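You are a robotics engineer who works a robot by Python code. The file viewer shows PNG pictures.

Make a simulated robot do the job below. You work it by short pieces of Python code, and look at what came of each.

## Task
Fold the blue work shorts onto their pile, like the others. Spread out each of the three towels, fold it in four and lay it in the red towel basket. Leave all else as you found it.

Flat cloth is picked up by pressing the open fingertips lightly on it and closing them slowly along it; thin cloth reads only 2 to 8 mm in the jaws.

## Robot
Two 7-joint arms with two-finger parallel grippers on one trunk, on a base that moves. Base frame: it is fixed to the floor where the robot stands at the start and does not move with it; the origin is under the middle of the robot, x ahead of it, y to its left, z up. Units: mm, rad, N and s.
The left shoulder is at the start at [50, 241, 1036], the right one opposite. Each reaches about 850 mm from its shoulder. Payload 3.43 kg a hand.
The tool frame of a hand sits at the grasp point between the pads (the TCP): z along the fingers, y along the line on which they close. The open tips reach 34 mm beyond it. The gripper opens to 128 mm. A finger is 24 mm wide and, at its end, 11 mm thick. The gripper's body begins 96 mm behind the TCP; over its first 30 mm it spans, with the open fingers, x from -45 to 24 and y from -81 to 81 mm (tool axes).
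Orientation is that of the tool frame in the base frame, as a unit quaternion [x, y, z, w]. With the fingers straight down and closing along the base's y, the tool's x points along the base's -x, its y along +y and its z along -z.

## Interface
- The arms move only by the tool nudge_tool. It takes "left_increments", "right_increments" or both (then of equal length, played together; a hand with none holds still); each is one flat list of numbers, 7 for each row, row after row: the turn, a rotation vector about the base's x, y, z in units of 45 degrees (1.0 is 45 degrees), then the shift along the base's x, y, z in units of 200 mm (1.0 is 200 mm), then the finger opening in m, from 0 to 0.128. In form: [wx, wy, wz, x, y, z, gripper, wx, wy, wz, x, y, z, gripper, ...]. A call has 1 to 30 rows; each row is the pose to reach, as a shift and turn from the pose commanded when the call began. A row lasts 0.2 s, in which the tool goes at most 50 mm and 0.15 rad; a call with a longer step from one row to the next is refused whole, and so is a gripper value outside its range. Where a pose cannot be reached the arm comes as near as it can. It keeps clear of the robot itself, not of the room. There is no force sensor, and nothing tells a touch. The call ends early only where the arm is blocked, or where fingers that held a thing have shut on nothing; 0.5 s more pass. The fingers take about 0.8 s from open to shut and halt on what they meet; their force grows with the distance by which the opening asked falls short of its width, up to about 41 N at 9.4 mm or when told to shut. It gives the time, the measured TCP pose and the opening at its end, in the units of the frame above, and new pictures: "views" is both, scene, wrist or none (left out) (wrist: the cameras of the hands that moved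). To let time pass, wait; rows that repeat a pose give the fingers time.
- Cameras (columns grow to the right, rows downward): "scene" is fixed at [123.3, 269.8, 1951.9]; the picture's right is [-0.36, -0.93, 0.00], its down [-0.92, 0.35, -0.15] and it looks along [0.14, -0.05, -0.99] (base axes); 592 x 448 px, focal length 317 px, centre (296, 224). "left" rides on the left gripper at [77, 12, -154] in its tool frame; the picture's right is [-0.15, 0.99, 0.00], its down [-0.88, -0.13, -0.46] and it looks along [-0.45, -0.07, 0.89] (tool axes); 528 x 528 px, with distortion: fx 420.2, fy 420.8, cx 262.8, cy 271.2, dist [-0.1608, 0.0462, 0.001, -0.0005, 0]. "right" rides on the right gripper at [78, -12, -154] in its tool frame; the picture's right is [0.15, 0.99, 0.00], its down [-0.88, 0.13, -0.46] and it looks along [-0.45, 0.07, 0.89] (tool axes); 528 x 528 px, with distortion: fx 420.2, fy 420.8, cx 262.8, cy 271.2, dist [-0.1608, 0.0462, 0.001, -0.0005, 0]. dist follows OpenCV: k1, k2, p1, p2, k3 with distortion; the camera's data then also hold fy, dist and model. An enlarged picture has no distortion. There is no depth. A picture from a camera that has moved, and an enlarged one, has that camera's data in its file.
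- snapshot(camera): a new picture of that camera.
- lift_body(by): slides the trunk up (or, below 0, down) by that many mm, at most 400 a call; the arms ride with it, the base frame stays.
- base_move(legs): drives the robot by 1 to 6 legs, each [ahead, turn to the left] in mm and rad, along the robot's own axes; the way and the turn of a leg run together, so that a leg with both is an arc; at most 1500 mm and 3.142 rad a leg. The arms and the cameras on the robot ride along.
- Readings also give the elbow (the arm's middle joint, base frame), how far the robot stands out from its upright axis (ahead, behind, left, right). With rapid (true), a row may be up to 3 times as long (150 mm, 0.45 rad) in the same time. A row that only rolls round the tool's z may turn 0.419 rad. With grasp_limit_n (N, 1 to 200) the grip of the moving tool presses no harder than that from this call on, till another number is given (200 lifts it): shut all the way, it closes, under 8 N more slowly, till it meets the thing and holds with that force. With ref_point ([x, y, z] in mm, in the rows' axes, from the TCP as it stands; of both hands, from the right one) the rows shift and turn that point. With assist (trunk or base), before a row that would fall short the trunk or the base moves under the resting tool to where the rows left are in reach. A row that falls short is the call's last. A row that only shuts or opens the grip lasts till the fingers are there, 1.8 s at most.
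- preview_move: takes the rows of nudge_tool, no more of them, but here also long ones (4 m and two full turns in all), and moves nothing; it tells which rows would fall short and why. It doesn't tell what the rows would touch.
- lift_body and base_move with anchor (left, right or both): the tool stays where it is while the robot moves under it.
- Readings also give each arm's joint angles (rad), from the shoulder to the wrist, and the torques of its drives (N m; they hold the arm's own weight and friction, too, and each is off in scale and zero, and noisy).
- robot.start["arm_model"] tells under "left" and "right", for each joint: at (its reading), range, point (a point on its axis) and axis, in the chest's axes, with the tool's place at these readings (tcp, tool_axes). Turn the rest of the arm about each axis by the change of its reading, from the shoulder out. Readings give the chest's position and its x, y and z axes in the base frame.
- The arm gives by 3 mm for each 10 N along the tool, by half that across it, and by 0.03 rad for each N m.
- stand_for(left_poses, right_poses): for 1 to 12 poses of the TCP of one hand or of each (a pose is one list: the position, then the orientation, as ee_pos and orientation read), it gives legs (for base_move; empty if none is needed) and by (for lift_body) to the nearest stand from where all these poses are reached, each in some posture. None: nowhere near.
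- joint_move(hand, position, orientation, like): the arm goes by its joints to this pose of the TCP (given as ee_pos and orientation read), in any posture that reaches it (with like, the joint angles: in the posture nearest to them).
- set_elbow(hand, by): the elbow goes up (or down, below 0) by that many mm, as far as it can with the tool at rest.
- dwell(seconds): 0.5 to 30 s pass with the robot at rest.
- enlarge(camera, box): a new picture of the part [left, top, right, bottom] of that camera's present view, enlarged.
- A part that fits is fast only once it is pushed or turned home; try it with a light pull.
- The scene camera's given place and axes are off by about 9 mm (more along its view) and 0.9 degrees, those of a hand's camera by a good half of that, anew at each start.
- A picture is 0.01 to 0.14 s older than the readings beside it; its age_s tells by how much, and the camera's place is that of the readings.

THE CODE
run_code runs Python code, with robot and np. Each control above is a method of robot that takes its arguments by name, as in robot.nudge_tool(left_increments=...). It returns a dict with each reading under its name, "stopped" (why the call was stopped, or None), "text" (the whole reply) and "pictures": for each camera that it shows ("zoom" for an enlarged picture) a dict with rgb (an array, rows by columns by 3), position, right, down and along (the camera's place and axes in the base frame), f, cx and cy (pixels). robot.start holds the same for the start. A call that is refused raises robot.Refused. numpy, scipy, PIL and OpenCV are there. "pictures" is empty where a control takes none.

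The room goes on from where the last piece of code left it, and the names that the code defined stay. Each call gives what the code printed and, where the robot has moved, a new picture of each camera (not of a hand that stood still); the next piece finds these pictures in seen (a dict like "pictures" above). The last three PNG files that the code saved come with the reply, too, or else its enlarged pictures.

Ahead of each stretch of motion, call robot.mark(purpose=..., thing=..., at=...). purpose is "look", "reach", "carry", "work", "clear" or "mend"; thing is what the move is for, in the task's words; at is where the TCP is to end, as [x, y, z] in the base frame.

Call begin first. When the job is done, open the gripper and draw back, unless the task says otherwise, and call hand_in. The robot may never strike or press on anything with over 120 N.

Request:
begin()

```text
The code runs in /workdir/runs/start0.
t: 0.0
left_ee_pos: [510.8, 255.8, 945.8]
left_orientation: [0.0, 1.0, 0.0, 0.001]
left_grip_width: 128.0
left_joint angles: [2.028, 0.728, -1.803, 1.45, -1.246, 1.689, -2.44]
left_joint torques: [13.4, -1.93, 4.69, -1.42, 0.12, 0.13, -0.1]
left_elbow: [271.0, 433.0, 1140.0]
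right_ee_pos: [393.4, -197.8, 989.3]
right_orientation: [0.0, 1.0, 0.0, 0.0]
right_grip_width: 128.0
right_joint angles: [2.222, 0.796, -1.756, 1.871, -1.056, 1.712, -2.072]
right_joint torques: [10.02, -2.98, 5.7, -2.4, 0.08, 0.08, 0.07]
right_elbow: [236.0, -449.0, 1173.0]
trunk travel left (down, up): [-207.0, 194.0]
robot x, y, heading: [-4.0, -3.5, -0.001]
stands out: [560.0, 280.0, 500.0, 510.0]
chest position: [-0.0, -0.0, 1036.2]
chest axes: [[1.0, 0.0, 0.0], [0.0, 1.0, 0.0], [0.0, 0.0, 1.0]]
at 0 s; pictures: scene, right, left
```

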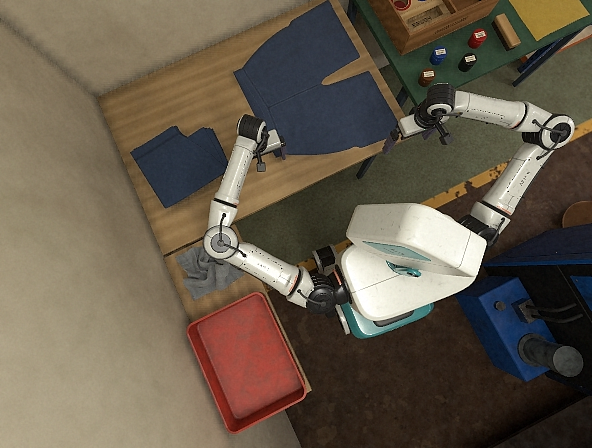

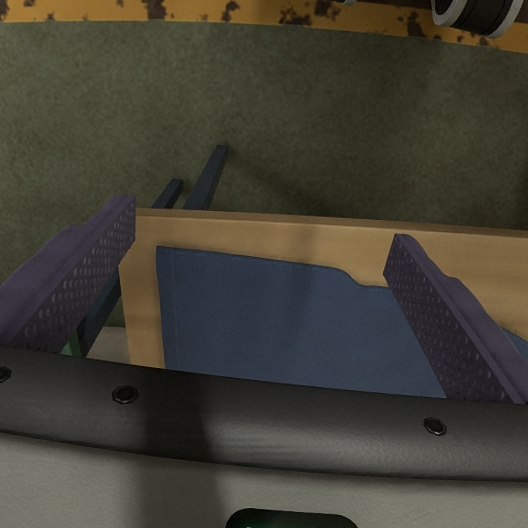

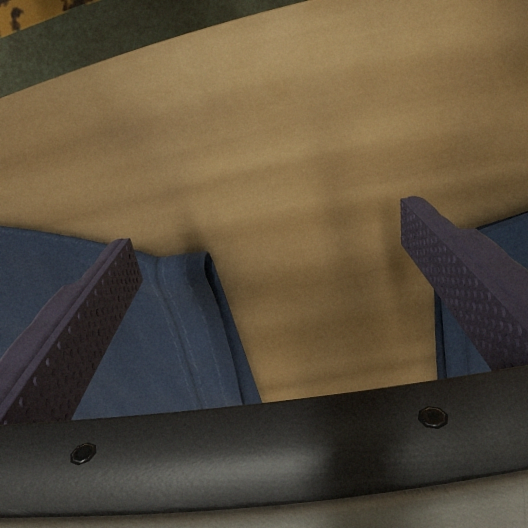

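```python
import numpy as np, cv2
from PIL import Image
print(robot.start.keys())
for k,v in robot.start['pictures'].items():
    print(k,{a:(b if a!='rgb' else b.shape) for a,b in v.items()})
print(robot.start['arm_model'])
z1=robot.enlarge(camera='scene',box=[110,100,260,220])
z2=robot.enlarge(camera='scene',box=[215,0,425,170])
z3=robot.enlarge(camera='scene',box=[150,220,330,445])
for z in (z1,z2,z3):
    print({a:(b if a!='rgb' else b.shape) for a,b in z['pictures']['zoom'].items()})
```

```text
dict_keys(['stopped', 'text', 't', 'left_ee_pos', 'left_orientation', 'left_grip_width', 'left_joint angles', 'left_joint torques', 'left_elbow', 'right_ee_pos', 'right_orientation', 'right_grip_width', 'right_joint angles', 'right_joint torques', 'right_elbow', 'trunk travel left (down, up)', 'robot x, y, heading', 'stands out', 'chest position', 'chest axes', 'pictures', 'arm_model'])
scene {'position': array([ 123.3,  269.8, 1951.9]), 'right': array([-0.357 , -0.9341,  0.    ]), 'down': array([-0.9236,  0.353 , -0.1491]), 'along': array([ 0.1393, -0.0532, -0.9888]), 'f': 316.6, 'cx': 296.0, 'cy': 224.0, 'age_s': 0.017, 'rgb': (448, 592, 3)}
right {'position': array([ 315.8, -209.2, 1142.2]), 'right': array([-1.462e-01,  9.893e-01, -4.000e-04]), 'down': array([0.8813, 0.1303, 0.4543]), 'along': array([ 0.4495,  0.0661, -0.8908]), 'f': 420.2, 'cx': 262.8, 'cy': 271.2, 'fy': 420.8, 'dist': array([-0.1608,  0.0462,  0.001 , -0.0005,  0.    ]), 'model': 'radial', 'age_s': 0.024, 'rgb': (528, 528, 3)}
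left {'position': array([ 433.2,  266.8, 1099.4]), 'right': array([ 1.469e-01,  9.891e-01, -7.000e-04]), 'down': array([ 0.8804, -0.1305,  0.4559]), 'along': array([ 0.4509, -0.0676, -0.89  ]), 'f': 420.2, 'cx': 262.8, 'cy': 271.2, 'fy': 420.8, 'dist': array([-0.1608,  0.0462,  0.001 , -0.0005,  0.    ]), 'model': 'radial', 'age_s': 0.03, 'rgb': (528, 528, 3)}
{'left': {'at': [2.02755, 0.7285, -1.80258, 1.44985, -1.24669, 1.68878, -2.44049], 'range': [[-1.15192, 2.96706], [-0.40143, 2.56563], [-2.56563, 2.56563], [0.03491, 2.51327], [-2.86234, 2.86234], [-2.00713, 2.00713], [-3.00197, 3.00197]], 'point': [[50.0, 176.7, 0.0], [50.0, 241.1, 0.0], [112.3, 303.1, 30.6], [271.3, 433.0, 103.6], [355.7, 386.5, 121.4], [510.5, 255.8, 145.6], [510.6, 255.8, 90.6]], 'axis': [[0.0, -1.0, 0.0], [-0.441, 0.0, 0.8975], [-0.6697, -0.6658, -0.3291], [0.292, 0.1713, -0.9409], [-0.7587, 0.6406, -0.1188], [0.6451, 0.7641, 0.0009], [-0.0013, 0.0, 1.0]], 'slides': [False, False, False, False, False, False, False], 'tcp': [510.8, 255.8, -90.4], 'tool_axes': [[-1.0, 0.0, -0.0013], [0.0, 1.0, 0.0], [0.0013, 0.0, -1.0]]}, 'right': {'at': [2.22111, 0.795, -1.7558, 1.87029, -1.05592, 1.71252, -2.07205], 'range': [[-1.15192, 2.96706], [-0.40143, 2.56563], [-2.56563, 2.56563], [0.03491, 2.51327], [-2.86234, 2.86234], [-2.00713, 2.00713], [-3.00197, 3.00197]], 'point': [[50.0, -176.8, 0.0], [50.0, -241.2, 0.0], [101.8, -307.5, 39.4], [236.2, -448.7, 137.0], [296.4, -374.9, 160.3], [393.5, -197.8, 189.0], [393.4, -197.8, 134.0]], 'axis': [[0.0, -1.0, 0.0], [0.6054, 0.0, -0.7959], [0.5573, -0.7139, 0.4239], [-0.4906, 0.1288, 0.8618], [0.4756, 0.8683, 0.141], [-0.8771, 0.4804, 0.0002], [-0.0003, -0.0001, -1.0]], 'slides': [False, False, False, False, False, False, False], 'tcp': [393.4, -197.8, -47.0],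 'tool_axes': [[-1.0, -0.0002, 0.0003], [-0.0002, 1.0, -0.0001], [-0.0003, -0.0001, -1.0]]}}
{'position': array([ 123.3,  269.8, 1951.9]), 'right': array([-0.357 , -0.9341,  0.    ]), 'down': array([-0.9236,  0.353 , -0.1491]), 'along': array([ 0.1393, -0.0532, -0.9888]), 'f': 1181.8, 'cx': 710.4, 'cy': 462.9, 'age_s': 0.017, 'rgb': (448, 592, 3)}
{'position': array([ 123.3,  269.8, 1951.9]), 'right': array([-0.357 , -0.9341,  0.    ]), 'down': array([-0.9236,  0.353 , -0.1491]), 'along': array([ 0.1393, -0.0532, -0.9888]), 'f': 834.2, 'cx': 232.8, 'cy': 590.3, 'age_s': 0.017, 'rgb': (448, 592, 3)}
{'position': array([ 123.3,  269.8, 1951.9]), 'right': array([-0.357 , -0.9341,  0.    ]), 'down': array([-0.9236,  0.353 , -0.1491]), 'along': array([ 0.1393, -0.0532, -0.9888]), 'f': 630.3, 'cx': 407.5, 'cy': 8.0, 'age_s': 0.017, 'rgb': (448, 592, 3)}
at 0 s; pictures: 002_zoom.png, 003_zoom.png, 004_zoom.png
```

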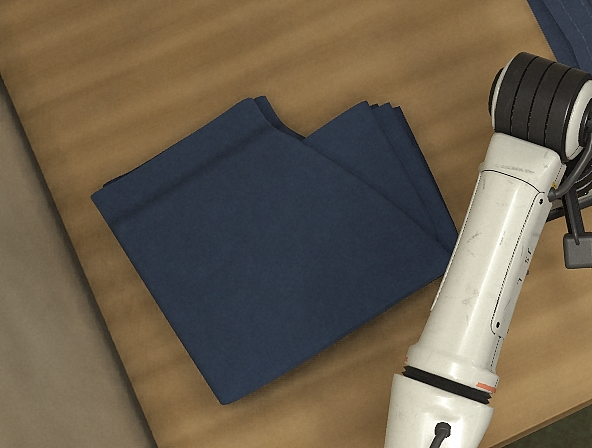

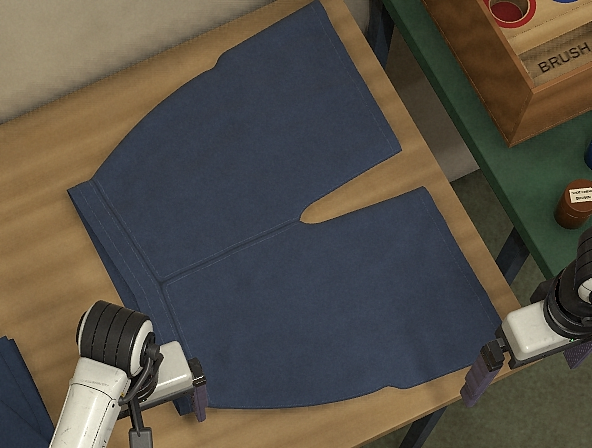

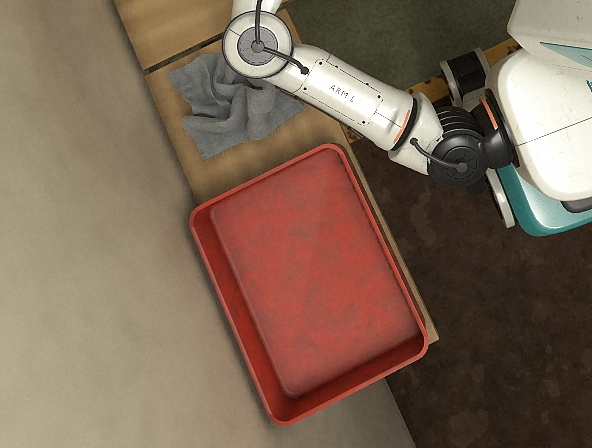

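```python
import os
def ray(p,u,v):
    if 'dist' in p and p.get('dist') is not None and np.any(p['dist']):
        K=np.array([[p['f'],0,p['cx']],[0,p.get('fy',p['f']),p['cy']],[0,0,1.]])
        x,y=cv2.undistortPointsIter(np.array([[[u,v]]],float),K,np.array(p['dist']),None,None,(3,100,1e-9))[0,0]
    else:
        x,y=(u-p['cx'])/p['f'],(v-p['cy'])/p.get('fy',p['f'])
    d=x*np.array(p['right'])+y*np.array(p['down'])+np.array(p['along'])
    return np.array(p['position'],float),d/np.linalg.norm(d)
def onz(p,u,v,z):
    o,d=ray(p,u,v); return o+d*(z-o[2])/d[2]
def proj(p,P):
    P=np.atleast_2d(np.array(P,float))-np.array(p['position'])
    x=P@np.array(p['right']);y=P@np.array(p['down']);z=P@np.array(p['along'])
    x=x/z;y=y/z
    if 'dist' in p and p.get('dist') is not None:
        k1,k2,p1,p2,k3=p['dist'];r2=x*x+y*y
        f=1+k1*r2+k2*r2**2+k3*r2**3
        x,y=x*f+2*p1*x*y+p2*(r2+2*x*x),y*f+p1*(r2+2*y*y)+2*p2*x*y
    return np.stack([x*p['f']+p['cx'],y*p.get('fy',p['f'])+p['cy']],1)
def tri(*obs):
    A=np.zeros((3,3));b=np.zeros(3);R=[]
    for p,u,v in obs:
        o,d=ray(p,u,v);M=np.eye(3)-np.outer(d,d);A+=M;b+=M@o;R.append((o,M))
    X=np.linalg.solve(A,b)
    return X,[round(float(np.linalg.norm(M@(X-o))),1) for o,M in R]
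np.set_printoptions(precision=1,suppress=True,linewidth=160)
S0=robot.start['pictures']
Z1,Z2,Z3=[z['pictures']['zoom'] for z in (z1,z2,z3)]
print(tri((S0['right'],156,246),(Z2,503,320)))
print(tri((S0['right'],156,246),(Z2,520,340)))
print(tri((S0['right'],360,285),(Z2,391,386)))
print(tri((S0['right'],343,270),(Z2,406,389)))
print(tri((S0['left'],208,251),(Z2,182,414)))
z4=robot.enlarge(camera='scene',box=[160,232,260,307])
z5=robot.enlarge(camera='scene',box=[125,115,235,213])
z6=robot.enlarge(camera='scene',box=[320,90,420,165])
```

```text
(array([ 496.6, -290.9,  805.2]), [21.1, 21.1])
(array([ 448. , -269.6,  881. ]), [8.9, 8.9])
(array([ 473.2, -102.6,  832.3]), [0.2, 0.2])
(array([ 461.4, -120.5,  832.6]), [0.3, 0.3])
(array([600.7, 178.8, 689.1]), [7.5, 7.5])
at 0 s; pictures: 005_zoom.png, 006_zoom.png, 007_zoom.png
```

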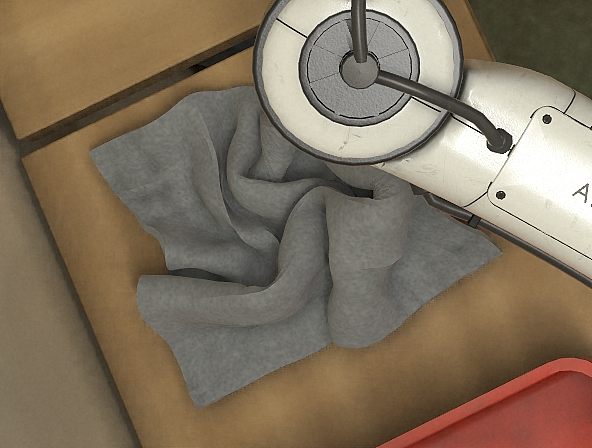

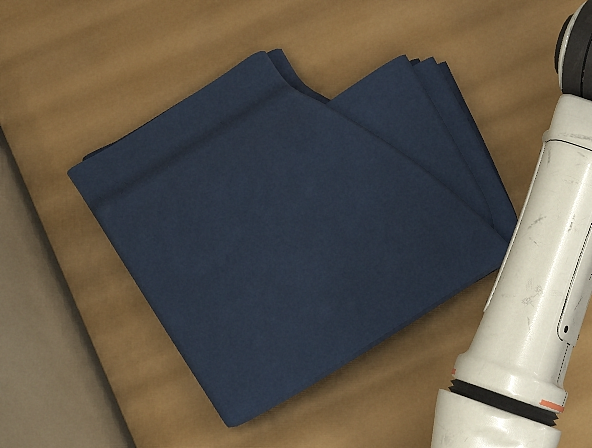

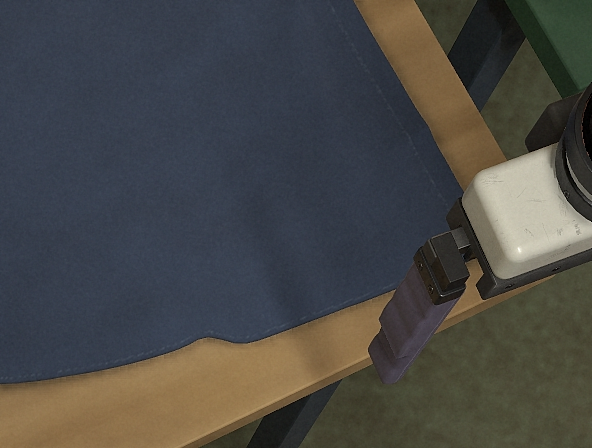

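```python
def topview(p,z,x0,x1,y0,y1,s=1.0,grid=50,name=None):
    # picture up = +x, picture left = +y
    H=int((x1-x0)*s);W=int((y1-y0)*s)
    xs=x1-(np.arange(H)+.5)/s; ys=y1-(np.arange(W)+.5)/s
    X,Y=np.meshgrid(xs,ys,indexing='ij')
    P=np.stack([X.ravel(),Y.ravel(),np.full(X.size,z)],1)
    uv=proj(p,P).astype(np.float32)
    Q=P-np.array(p['position']);dz=Q@np.array(p['along'])
    rr=np.hypot(Q@np.array(p['right']),Q@np.array(p['down']))/np.maximum(dz,1e-6)
    uv[(dz<=0)|(rr>1.4)]=-10
    im=cv2.remap(np.ascontiguousarray(p['rgb']),uv[:,0].reshape(H,W),uv[:,1].reshape(H,W),cv2.INTER_CUBIC)
    if grid: im=drawgrid(im,x0,x1,y0,y1,s,grid)
    if name: Image.fromarray(im).save(name)
    return im
def drawgrid(im,x0,x1,y0,y1,s,grid):
    H,W=im.shape[:2];ov=im.copy()
    for x in np.arange(np.ceil(x0/grid)*grid,x1+1,grid):
        r=int((x1-x)*s);cv2.line(ov,(0,r),(W,r),(255,255,0),1)
    for y in np.arange(np.ceil(y0/grid)*grid,y1+1,grid):
        c=int((y1-y)*s);cv2.line(ov,(c,0),(c,H),(255,255,0),1)
    im=cv2.addWeighted(ov,.22,im,.78,0)
    for x in np.arange(np.ceil(x0/grid)*grid,x1+1,grid):
        cv2.putText(im,str(int(x)),(2,int((x1-x)*s)+4),0,.38,(255,255,255),1,cv2.LINE_AA)
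    for y in np.arange(np.ceil(y0/grid)*grid,y1+1,grid):
        cv2.putText(im,str(int(y)),(int((y1-y)*s)-12,11),0,.38,(255,255,255),1,cv2.LINE_AA)
    return im
topview(S0['scene'],830,-500,1200,-700,1000,s=0.6,grid=100,name='top.png')
a=robot.enlarge(camera='scene',box=[340,0,592,190])['pictures']['zoom']['rgb']
b=robot.enlarge(camera='scene',box=[330,200,592,448])['pictures']['zoom']['rgb']
Image.fromarray(a).save('a.png');Image.fromarray(b).save('b.png')
```

```text
at 0 s; pictures: top.png, a.png, b.png
```

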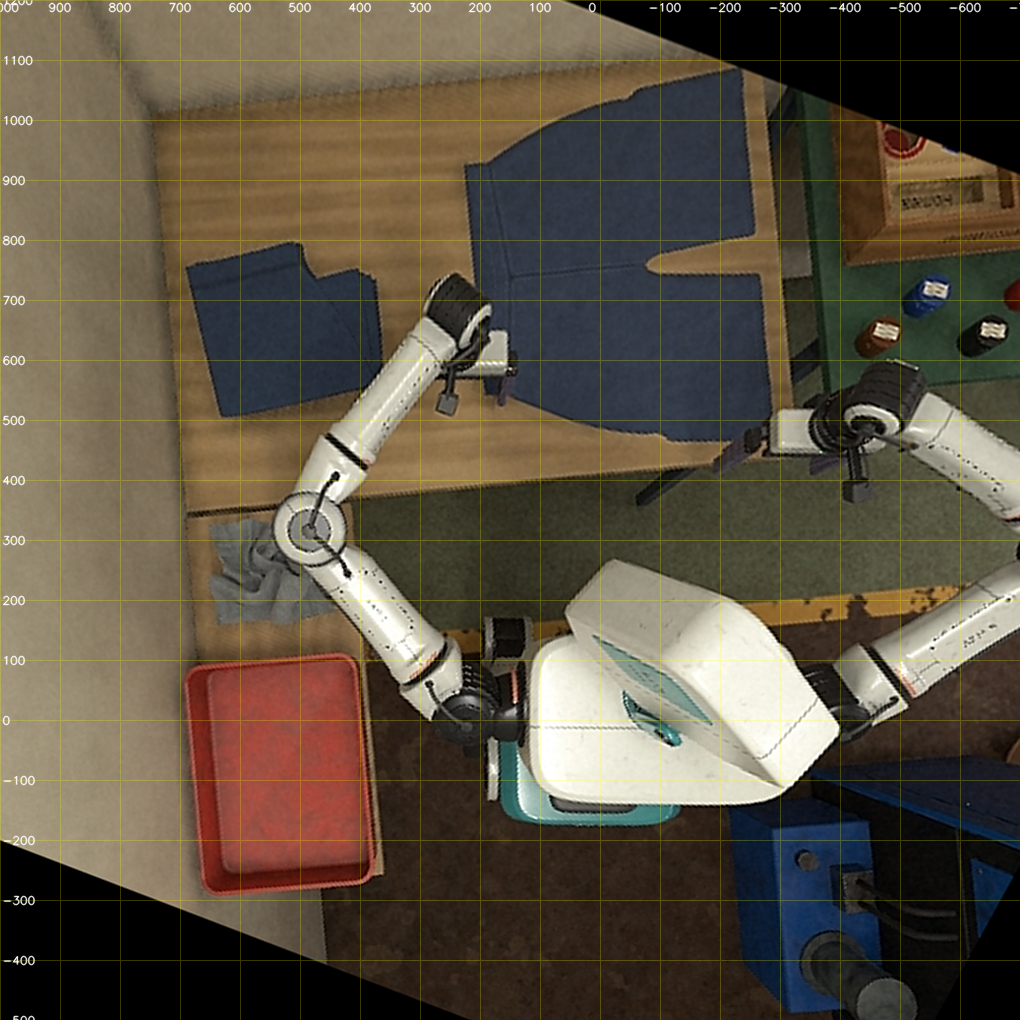

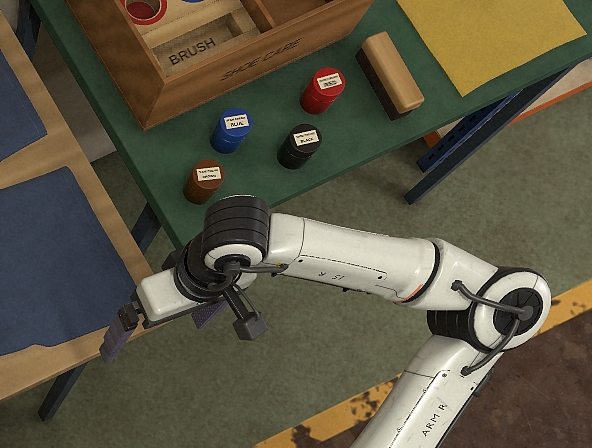

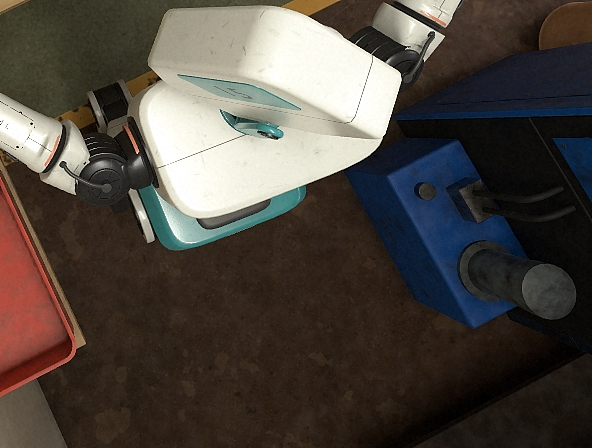

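```python
import time
a=robot.enlarge(camera='scene',box=[290,215,400,345])['pictures']['zoom']
Image.fromarray(a['rgb']).save('a.png')
for n,uv in dict(wfar=(67,189),hemfar=(319,1),infar=(401,151),innear=(424,187),crotch=(300,220),wmid=(137,297)).items(): print(n,onz(Z2,*uv,832))
print('hem near',onz(S0['right'],156,246,832),'tablecorner',onz(S0['right'],135,210,830))
print('waist near',onz(S0['left'],208,251,835),onz(S0['left'],208,251,810))
print('wheel',onz(S0['right'],480,38,50),onz(S0['right'],435,20,50),onz(S0['right'],520,20,50))
print('leg foot',onz(S0['right'],222,147,0),onz(S0['right'],175,181,0))
print('edge L',onz(S0['left'],0,97,830),onz(S0['left'],330,0,830))
print('edge R',onz(S0['right'],140,209,830),onz(S0['right'],520,229,830))
im=np.hstack([topview(S0['right'],830,250,700,-400,100,s=1.2),topview(S0['left'],830,250,700,0,500,s=1.2)])
Image.fromarray(im).save('b.png')
from scipy.spatial.transform import Rotation as Rot
R0=Rot.from_quat([0,1,0,0])
def ori(yaw=0,tilt=0,tdir=0):
    # yaw about z (deg); tilt: fingers lean so that they point toward horizontal direction tdir (deg)
    ax=np.array([np.sin(np.radians(tdir)),-np.cos(np.radians(tdir)),0])
    return Rot.from_rotvec(ax*np.radians(tilt))*Rot.from_euler('z',yaw,degrees=True)*R0
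for t in (0,20,30,45):
    print(t,robot.stand_for(left_poses=[[915,195,866]+list(ori(0,t).as_quat())],right_poses=[[1060,-220,866]+list(ori(0,t).as_quat())])['text'])
```

```text
wfar [922.6 224.2 832. ]
hemfar [1080.2 -236.1  832. ]
infar [ 804.5 -256.1  832. ]
innear [ 739.  -265.2  832. ]
crotch [755.1 -76.3 832. ]
wmid [727.3 186.  832. ]
hem near [ 462.3 -275.4  832. ] tablecorner [ 434.5 -293.8  830. ]
waist near [546.1 211.5 835. ] [556.7 206.3 810. ]
wheel [155.1 304.6  50. ] [140.  180.9  50. ] [ 92.8 393.5  50. ]
leg foot [ 537.6 -287.7    0. ] [ 649.  -407.7    0. ]
edge L [420.9  98.3 830. ] [402.9 310.1 830. ]
edge R [ 433.1 -289.8  830. ] [401.9  22.7 830. ]
0 legs: None
by: None
20 legs: None
by: None
30 legs: None
by: None
45 legs: [[225.0, 0.0], [0.0, 0.262]]
by: 0.0
at 0 s; pictures: scene, a.png, b.png
```

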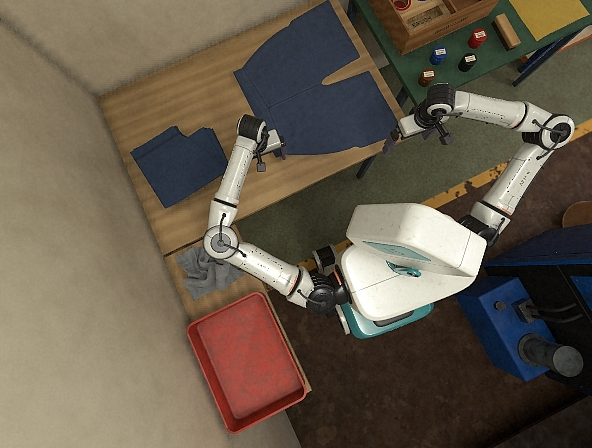

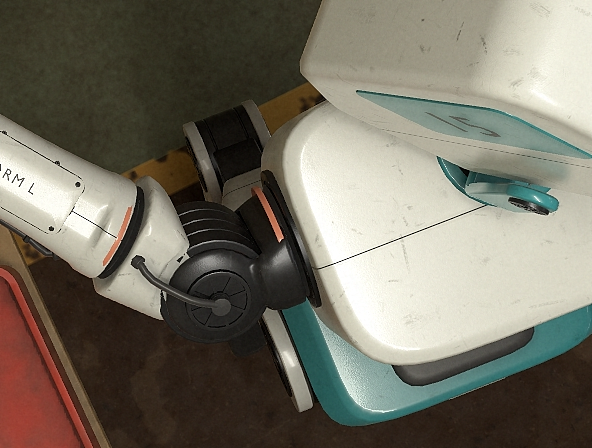

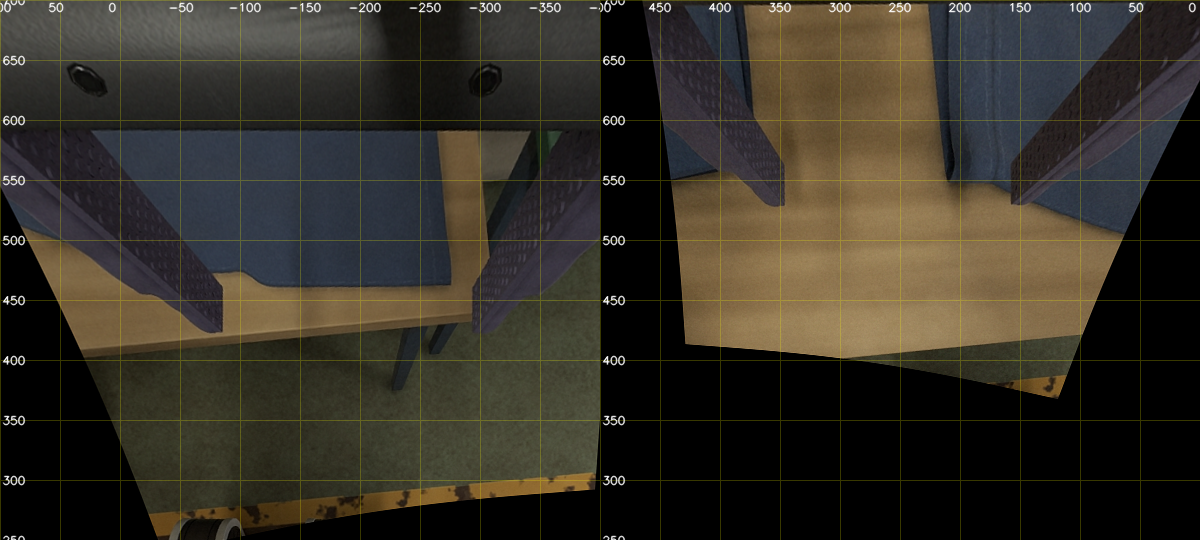

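```python
from scipy.spatial.transform import Slerp
from scipy.interpolate import PchipInterpolator
from scipy.optimize import least_squares
HANDS=('left','right')
last=robot.start
cmd={h:dict(p=np.array(last[h+'_ee_pos'],float),R=Rot.from_quat(last[h+'_orientation']),g=128.) for h in HANDS}
LOG=[]   # (camera, picture, tcp, R)
def keep(r):
    for c,p in r.get('pictures',{}).items():
        if c in HANDS: LOG.append((c,p,np.array(last[c+'_ee_pos']),Rot.from_quat(last[c+'_orientation'])))
keep(last)
def sync(r,hands=HANDS):
    for h in hands:
        cmd[h]['p']=np.array(r[h+'_ee_pos'],float);cmd[h]['R']=Rot.from_quat(r[h+'_orientation'])
def show(r):
    print('t',r['t'],'stopped',r['stopped'])
    for h in HANDS:
        e=(Rot.from_quat(r[h+'_orientation'])*cmd[h]['R'].inv()).magnitude()
        print(' ',h,np.array(r[h+'_ee_pos']),'err',np.array(r[h+'_ee_pos'])-cmd[h]['p'],'rot %.3f'%e,'grip',r[h+'_grip_width'],'q',[round(a,2) for a in r[h+'_joint angles']],'elb',r[h+'_elbow'])
def dense(h,wps,M=40,start=None):
    s=start or cmd[h]
    P=[s['p']];R=[s['R']];G=[s['g']]
    for w in wps:
        w=list(w)+[None]*(3-len(w))
        P.append(P[-1] if w[0] is None else np.array(w[0],float));R.append(R[-1] if w[1] is None else w[1]);G.append(G[-1] if w[2] is None else float(w[2]))
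    k=np.arange(len(P));t=np.linspace(0,k[-1],M*k[-1]+1)
    return PchipInterpolator(k,np.array(P))(t) if len(P)>2 else np.array([P[0]+(P[1]-P[0])*a for a in t]),Slerp(k,Rot.concatenate(R))(t),np.interp(t,k,G),t
def plan(left=None,right=None,v=40,w=0.13,gv=30,ease=True):
    W={h:x for h,x in (('left',left),('right',right)) if x}
    D={h:dense(h,x) for h,x in W.items()}
    n=len(next(iter(D.values()))[3]);cost=np.zeros(n-1)
    for P,R,G,t in D.values():
        assert len(t)==n
        cost=np.maximum.reduce([cost,np.linalg.norm(np.diff(P,axis=0),axis=1)/v,(R[1:]*R[:-1].inv()).magnitude()/w,abs(np.diff(G))/gv])
    S=np.r_[0,np.cumsum(cost+1e-9)];T=S[-1]
    if ease and T>2:
        N=int(np.ceil(T+1));st=np.ones(N);st[0]=.55;st[-1]=.45
    else:
        N=max(1,int(np.ceil(T-1e-6)));st=np.ones(N)
    s=np.cumsum(st)/st.sum()*T
    out={}
    for h,(P,R,G,t) in D.items():
        tt=np.clip(np.interp(s,S,t),0,t[-1])
        out[h]=[(np.array([np.interp(a,t,P[:,i]) for i in range(3)]),Slerp(t,R)(a),float(np.interp(a,t,G))) for a in tt]
    return out
def rows(h,seq,c=None):
    c=c or cmd[h];o=[]
    for p,R,g in seq:
        o+=list((R*c['R'].inv()).as_rotvec()/(np.pi/4))+list((p-c['p'])/200)+[min(max(g,0),128)/1000]
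    return [float(x) for x in o]
def cat(*pl):
    return {h:sum([p[h] for p in pl],[]) for h in pl[0]}
def prev(pl):
    n=len(next(iter(pl.values())));idx=np.unique(np.linspace(0,n-1,min(n,30)).round().astype(int))
    r=robot.preview_move(**{h+'_increments':rows(h,[s[i] for i in idx]) for h,s in pl.items()})
    print('rows',n,r['text']);return r
def run(pl,views=None,quiet=False,**kw):
    global last
    n=len(next(iter(pl.values())));k=int(np.ceil(n/30));b=np.linspace(0,n,k+1).round().astype(int)
    for i in range(k):
        a={h+'_increments':rows(h,s[b[i]:b[i+1]]) for h,s in pl.items()}
        if views and i==k-1: a['views']=views
        r=robot.nudge_tool(**a,**kw);last=r
        if r['stopped']:
            print('STOPPED',r['text']);sync(r,pl.keys())
            for h,s in pl.items(): cmd[h]['g']=s[b[i+1]-1][2]
            keep(r);return r
        for h,s in pl.items():
            p,R,g=s[b[i+1]-1];cmd[h]=dict(p=p.copy(),R=R,g=g)
    keep(r)
    if not quiet: show(r)
    return r
# own arm model
AM=robot.start['arm_model']
def fk(h,q):
    m=AM[h];R=np.eye(3);t=np.zeros(3);pts=[]
    for i in range(7):
        p=np.array(m['point'][i]);pts.append(R@p+t)
        Ri=Rot.from_rotvec(np.array(m['axis'][i])*(q[i]-m['at'][i])).as_matrix()
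        t=R@(p-Ri@p)+t;R=R@Ri
    return R@np.array(m['tcp'])+t,R@np.array(m['tool_axes']).T,pts
def ik(h,p,R,base=(0,0,0),cz=1036,q0=None):
    B=Rot.from_euler('z',base[2],degrees=True)
    pl=B.inv().apply(np.array(p,float)-[base[0],base[1],cz]);Rl=(B.inv()*R).as_matrix()
    q0=np.array(q0 if q0 is not None else last[h+'_joint angles']);rg=np.array(AM[h]['range'])
    def f(q):
        a,b,_=fk(h,q);return np.r_[a-pl,200*Rot.from_matrix(b@Rl.T).as_rotvec(),0.3*(q-q0)]
    s=least_squares(f,np.clip(q0,rg[:,0]+.06,rg[:,1]-.06),bounds=(rg[:,0]+.05,rg[:,1]-.05))
    return s.x,float(np.linalg.norm(s.fun[:6]))
for z in (830,800,770):
    print(z,'hem',onz(S0['right'],156,246,z),'waist',onz(S0['left'],208,251,z),'edgeR',onz(S0['right'],140,216,z),onz(S0['right'],520,237,z),'edgeL',onz(S0['left'],0,97,z),onz(S0['left'],330,0,z))
pl=plan(left=[([572,190,915],ori(95),50)],right=[([492,-258,915],ori(-85),50)])
prev(pl)
```

```text
830 hem [ 463.2 -275.8  830. ] waist [548.2 210.5 830. ] edgeR [ 439.  -289.7  830. ] [408.8  25.8 830. ] edgeL [420.9  98.3 830. ] [402.9 310.1 830. ]
800 hem [ 477.4 -282.2  800. ] waist [561.  204.2 800. ] edgeR [ 450.8 -297.4  800. ] [417.8  48.4 800. ] edgeL [419.6  79.5 800. ] [399.6 314.9 800. ]
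770 hem [ 491.6 -288.6  770. ] waist [573.8 197.9 770. ] edgeR [ 462.6 -305.1  770. ] [426.7  70.9 770. ] edgeL [418.2  60.7 770. ] [396.2 319.7 770. ]
rows 14 every row is in reach
at 0 s; pictures: scene
```

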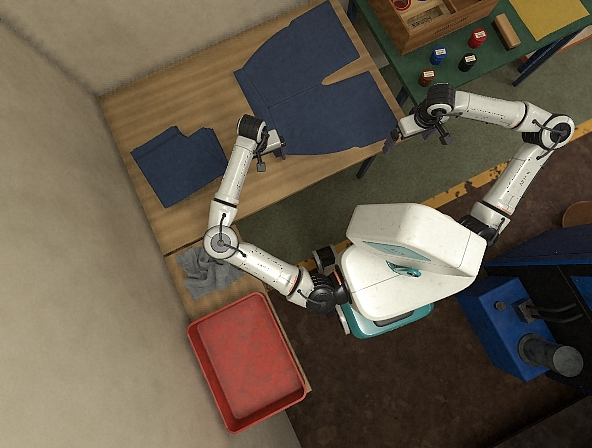

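```python
robot.mark(purpose='reach',thing='blue work shorts, near waist and hem corners',at=[574,187,900])
pl=plan(left=[([574,187,900],ori(95),44)],right=[([492,-262,900],ori(-87),44)])
r=run(pl,views='both')
```

```text
t 3.6 stopped None
  left [573.6 187.1 899.9] err [-0.4  0.1 -0.1] rot 0.003 grip 43.9 q [1.94, 0.43, -1.93, 1.13, -1.18, 1.55, -0.84] elb [323.0, 352.0, 1136.0]
  right [ 491.9 -261.6  900.1] err [-0.1  0.4  0.1] rot 0.005 grip 43.6 q [2.11, 0.78, -2.03, 1.6, -1.2, 1.51, -0.9] elb [255.0, -445.0, 1149.0]
at 4 s; pictures: scene, right, left
```

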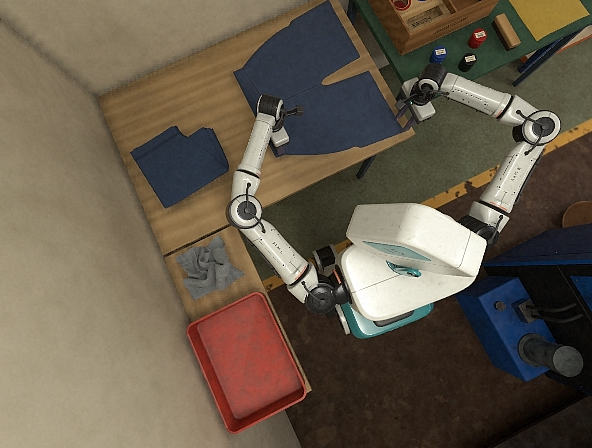

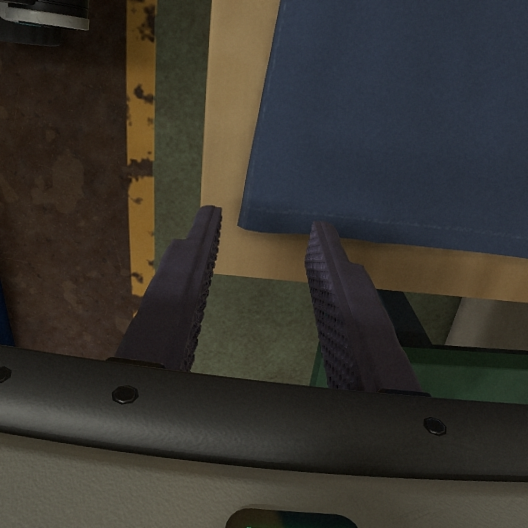

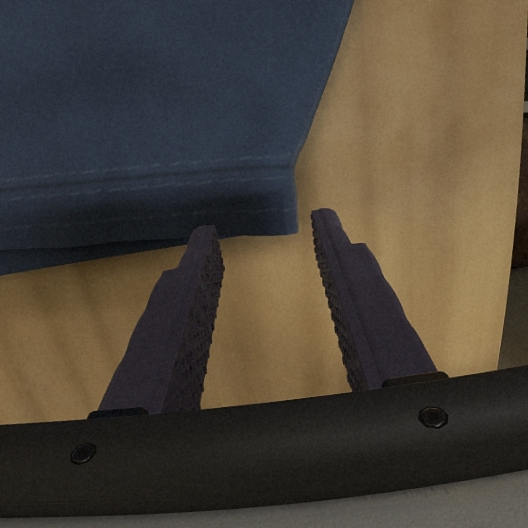

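```python
S1=dict(seen)
print('hem',tri((S0['right'],156,246),(S1['right'],238,227)))
print('waist',tri((S0['left'],208,251),(S1['left'],298,233)))
print('waist band end',tri((S0['left'],160,257),(S1['left'],293,168)))
def tool2w(h,P,r=None):
    r=r or last
    return np.array(r[h+'_ee_pos'])+Rot.from_quat(r[h+'_orientation']).apply(P)
for h in HANDS:
    print(h,proj(S1[h],tool2w(h,[[12,-22,34],[12,22,34],[12,-33,34],[12,33,34],[-12,22,34],[-12,-22,34]])))
    print(h,proj(S0[h],tool2w(h,[[12,-64,34],[12,64,34],[-12,-64,34],[-12,64,34]],robot.start)))
a=robot.enlarge(camera='scene',box=[165,225,265,305])['pictures']['zoom'];ZT=a
Image.fromarray(a['rgb']).save('a.png')
b=robot.enlarge(camera='right',box=[180,170,360,300])['pictures']['zoom'];ZR=b
c=robot.enlarge(camera='left',box=[180,150,360,280])['pictures']['zoom'];ZL=c
Image.fromarray(b['rgb']).save('b.png');Image.fromarray(c['rgb']).save('c.png')
```

```text
hem (array([ 478.9, -283.6,  798.1]), [1.0, 1.0])
waist (array([553.9, 206.5, 814.3]), [1.2, 1.2])
waist band end (array([555.4, 167.4, 809.1]), [1.3, 1.3])
left [[213.5 222.9]
 [305.6 209.9]
 [191.1 226.2]
 [328.9 206.8]
 [310.7 255.8]
 [223.  267.6]]
left [[130.9 234.5]
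 [395.2 197.4]
 [143.9 277.5]
 [395.9 243.9]]
right [[220.8 209.6]
 [313.3 222.5]
 [197.5 206.4]
 [335.8 225.8]
 [303.8 267.3]
 [215.8 255.6]]
right [[131.2 198.6]
 [396.4 235.7]
 [130.5 245.2]
 [383.3 278.8]]
at 4 s; pictures: a.png, b.png, c.png
```

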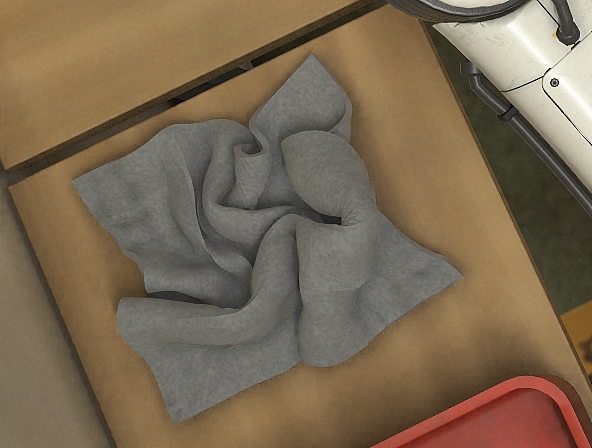

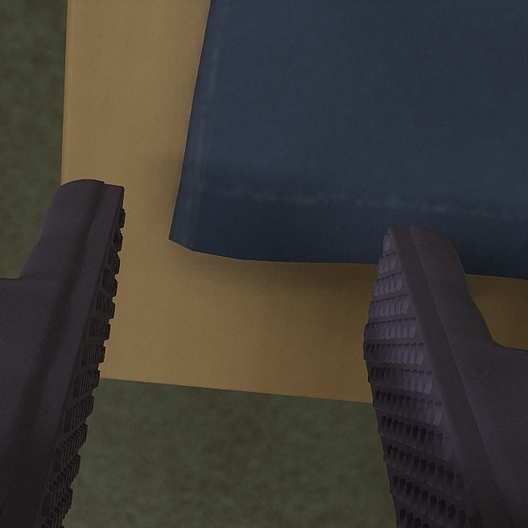

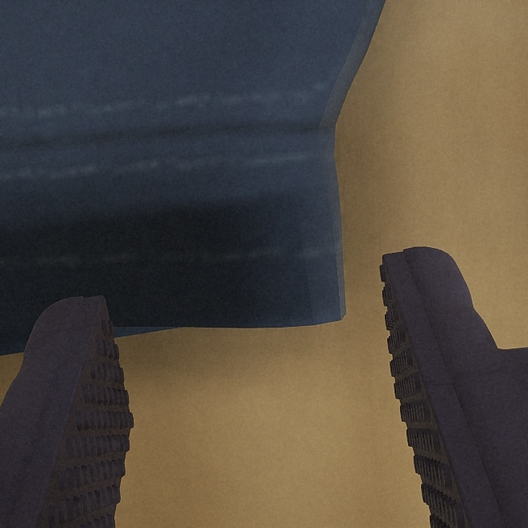

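```python
pl=plan(left=[([573,188,850],None,None),([573,188,834],None,None)],right=[([496,-266,850],None,None),([496,-266,834],None,None)],v=20)
r=run(pl,views='wrist')
print(r['left_joint torques'],r['right_joint torques'])
S2=r['pictures']
```

```text
t 5.0 stopped None
  left [573.  188.2 837.4] err [0.  0.2 3.4] rot 0.005 grip 43.9 q [1.86, 0.45, -1.98, 1.2, -1.22, 1.41, -0.81] elb [328.0, 358.0, 1111.0]
  right [ 496.1 -266.   836.5] err [0.1 0.  2.5] rot 0.004 grip 43.6 q [2.02, 0.78, -2.09, 1.62, -1.27, 1.37, -0.89] elb [264.0, -448.0, 1126.9]
[13.07, -0.75, 3.28, -0.62, 0.05, -0.17, -0.06] [10.15, -2.68, 4.91, -1.01, 0.19, -0.1, 0.08]
at 5 s; pictures: scene, right, left
```

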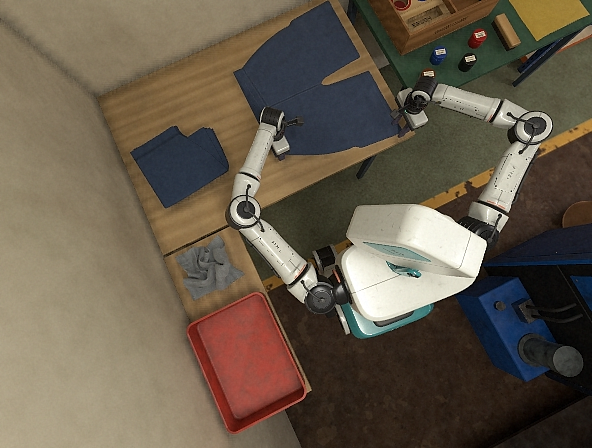

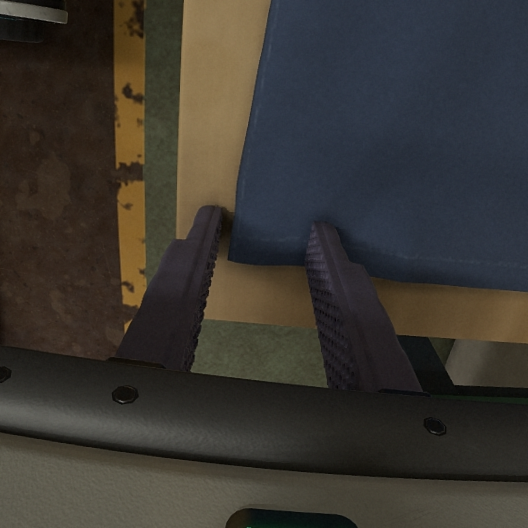

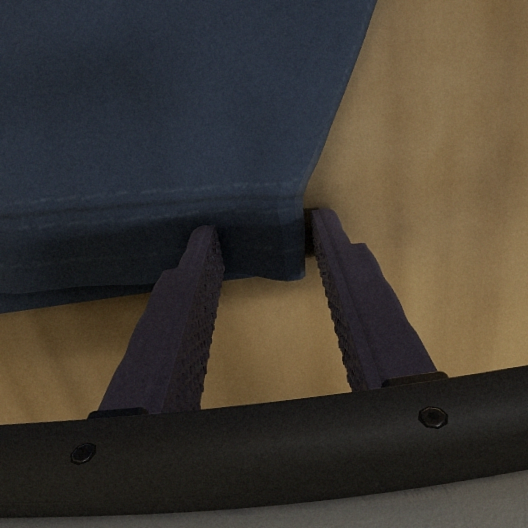

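```python
def closing(h,g0=None,step=6,dp=(0,0,0),hold=2):
    c=cmd[h];g0=g0 or c['g'];n=int(np.ceil((g0-13)/step));gs=list(np.linspace(g0,13,n+1)[1:])+[0]*hold
    return [(c['p']+np.array(dp,float)*min(1,(i+1)/(n+1)),c['R'],g) for i,g in enumerate(gs)]
pl={'left':closing('left',dp=(0,0,1.5)),'right':closing('right',dp=(0,0,.7))}
r=run(pl)
robot.mark(purpose='work',thing='blue work shorts, draw closer and fold near leg over',at=[565,187,865])
pl=plan(left=[([565,187,865],None,None)],right=[([488,-266,872],None,None)],v=20)
r=run(pl,views='both')
```

```text
t 17.7 stopped None
  left [574.2 187.6 838.9] err [ 1.2 -0.4  3.4] rot 0.011 grip 6.6 q [1.87, 0.45, -1.97, 1.19, -1.22, 1.42, -0.82] elb [327.0, 359.0, 1111.0]
  right [ 495.6 -265.5  836.7] err [-0.4  0.5  2. ] rot 0.008 grip 2.3 q [2.02, 0.79, -2.09, 1.63, -1.27, 1.37, -0.89] elb [263.0, -449.0, 1126.0]
t 18.7 stopped None
  left [564.8 187.  865.2] err [-0.2  0.   0.2] rot 0.006 grip 4.3 q [1.91, 0.46, -1.96, 1.22, -1.2, 1.47, -0.8] elb [322.0, 363.0, 1124.0]
  right [ 488.  -265.6  872.4] err [0.  0.4 0.4] rot 0.005 grip 2.3 q [2.08, 0.81, -2.05, 1.65, -1.24, 1.45, -0.89] elb [253.0, -452.0, 1138.0]
at 19 s; pictures: scene, right, left
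```

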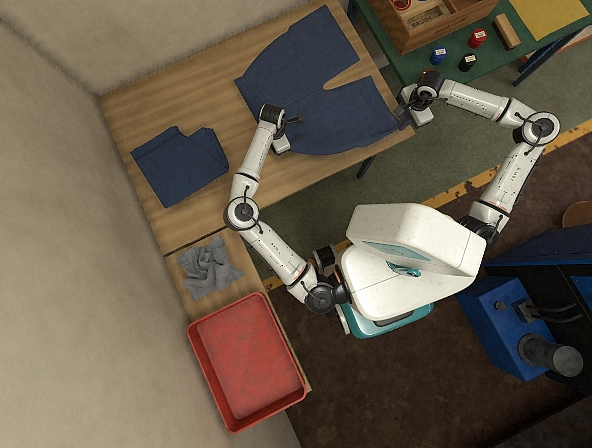

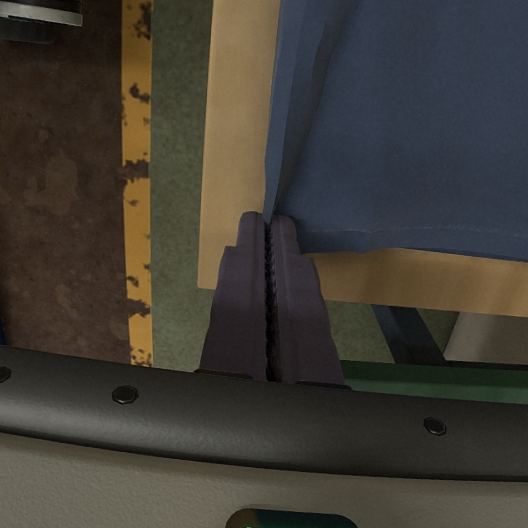

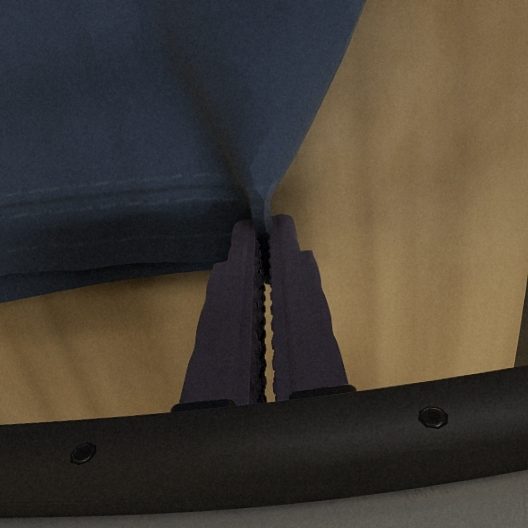

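```python
TZ=802.
pairs=[(onz(S0['right'],360,285,TZ+2),ray(Z2,391,386)),(onz(S0['right'],343,270,TZ+2),ray(Z2,406,389))]
for P,(o,d) in pairs: print(P,o+d*(P[2]-o[2])/d[2])
print('corner',onz(S2['right'],177,319,TZ),onz(seen['right'],198,288,TZ))
def zoom(box,cam='scene'):
    return robot.enlarge(camera=cam,box=[int(b) for b in box])['pictures']['zoom']
def mosaic(z,x0,x1,y0,y1,s=1.5,grid=50,name=None,tile=170,corr=None):
    # sharp top view from several enlargements of the scene camera
    base=robot.snapshot(camera='scene')['pictures']['scene']
    fix=(lambda p:p) if corr is None else corr
    uv=proj(fix(base),[[x0,y0,z],[x0,y1,z],[x1,y0,z],[x1,y1,z]])
    l,t=np.maximum(uv.min(0)-2,0);rr,b=np.minimum(uv.max(0)+2,[592,448])
    out=topview(fix(base),z,x0,x1,y0,y1,s,0)
    nx=int(np.ceil((rr-l)/tile));ny=int(np.ceil((b-t)/(tile*.75)))
    for i in range(nx):
        for j in range(ny):
            box=[max(0,l+(rr-l)*i/nx-3),max(0,t+(b-t)*j/ny-3),min(592,l+(rr-l)*(i+1)/nx+3),min(448,t+(b-t)*(j+1)/ny+3)]
            p=fix(zoom(box));im=topview(p,z,x0,x1,y0,y1,s,0)
            q=dict(p);q['rgb']=np.full_like(p['rgb'],255);m=cv2.erode(topview(q,z,x0,x1,y0,y1,s,0)[:,:,0],np.ones((5,5)))>250
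            out[m]=im[m]
    raw=out.copy()
    if grid: out=drawgrid(out,x0,x1,y0,y1,s,grid)
    if name: Image.fromarray(out).save(name)
    return raw
m=mosaic(TZ+2,300,1150,-400,780,s=1.0,name='top.png',tile=200)
```

```text
[487.4 -92.8 804. ] [ 482.3 -112.1  804. ]
[ 474.6 -112.3  804. ] [ 470.3 -130.6  804. ]
corner [ 459.8 -320.9  802. ] [ 458.7 -319.9  802. ]
at 19 s; pictures: top.png
```

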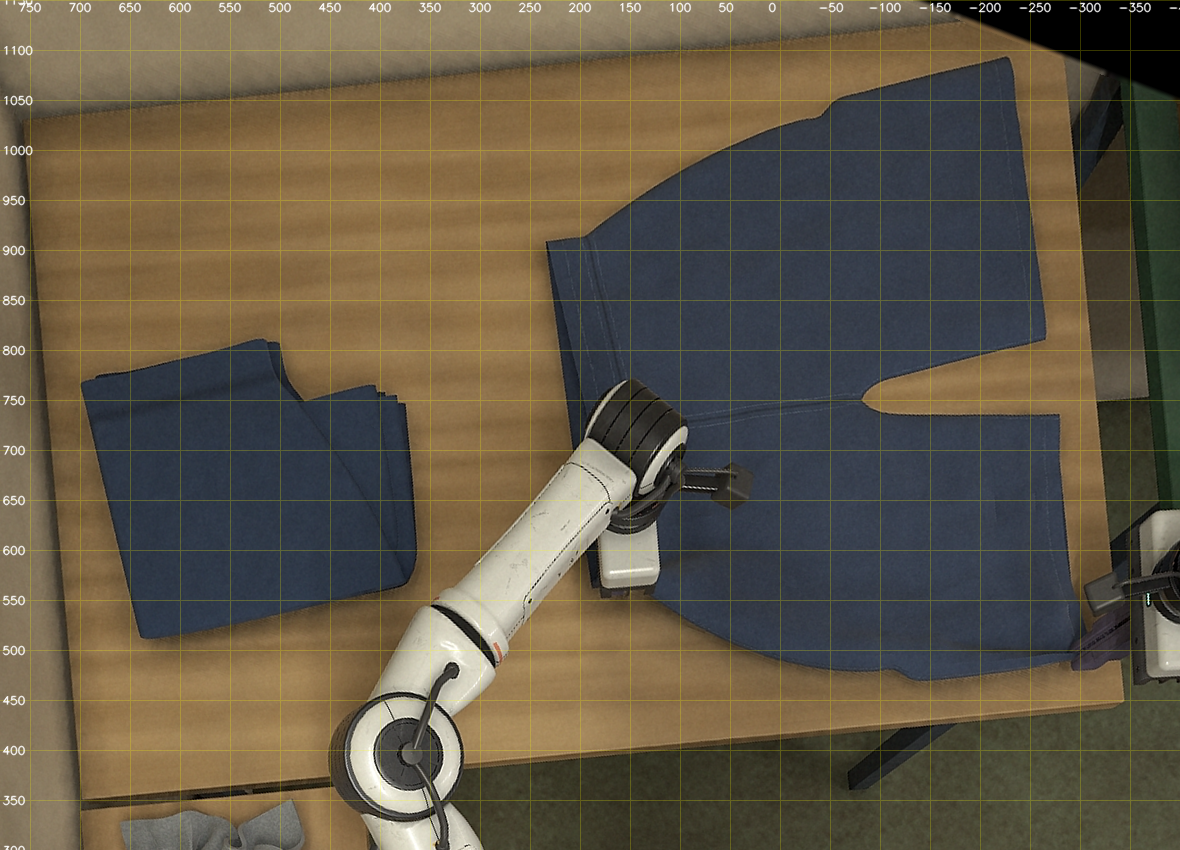

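```python
SC_ROT=Rot.from_rotvec([0.0150,-0.0042,0.0]);SC_T=np.zeros(3)
def corr(p):
    q=dict(p)
    for k in ('right','down','along'): q[k]=SC_ROT.apply(np.array(p[k]))
    q['position']=np.array(p['position'])+SC_T
    return q
print(onz(corr(Z2),391,386,804),onz(corr(Z2),406,389,804))
pl=plan(left=[([470,178,878],None,None),([358,167,895],None,None),([395,170,955],None,None),([500,183,984],None,None)],
        right=[([393,-275,895],None,None),([282,-286,930],None,None),([375,-278,1060],None,None),([560,-258,1108],None,None)],v=28)
prev(pl)
```

```text
[485.8 -93.5 804. ] [ 473.8 -111.8  804. ]
rows 22 every row is in reach
at 19 s; pictures: scene
```

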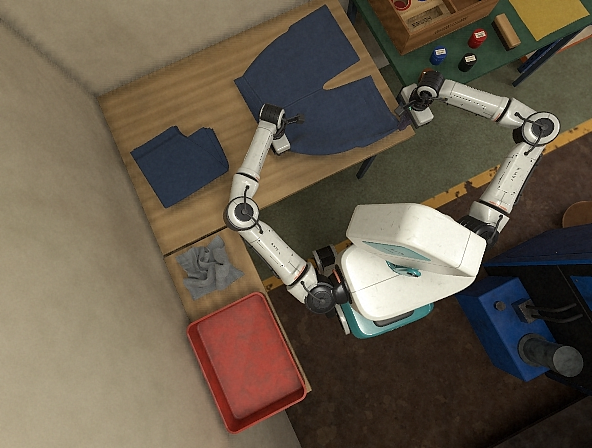

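```python
robot.mark(purpose='work',thing='blue work shorts, draw closer and raise the near leg',at=[560,-258,1108])
r=run(pl,views='both')
m=mosaic(TZ+2,300,1100,-400,500,s=1.0,name='top.png',tile=200,corr=corr)
```

```text
t 24.0 stopped None
  left [499.4 182.6 984. ] err [-0.6 -0.4 -0. ] rot 0.007 grip 4.3 q [2.16, 0.55, -1.88, 1.42, -1.09, 1.66, -0.67] elb [281.0, 387.0, 1183.0]
  right [ 559.9 -258.  1107.5] err [-0.1  0.  -0.5] rot 0.005 grip 2.3 q [2.23, 0.29, -1.98, 0.58, -1.05, 1.99, -1.36] elb [295.0, -312.0, 1214.0]
at 25 s; pictures: scene, right, left, top.png
```

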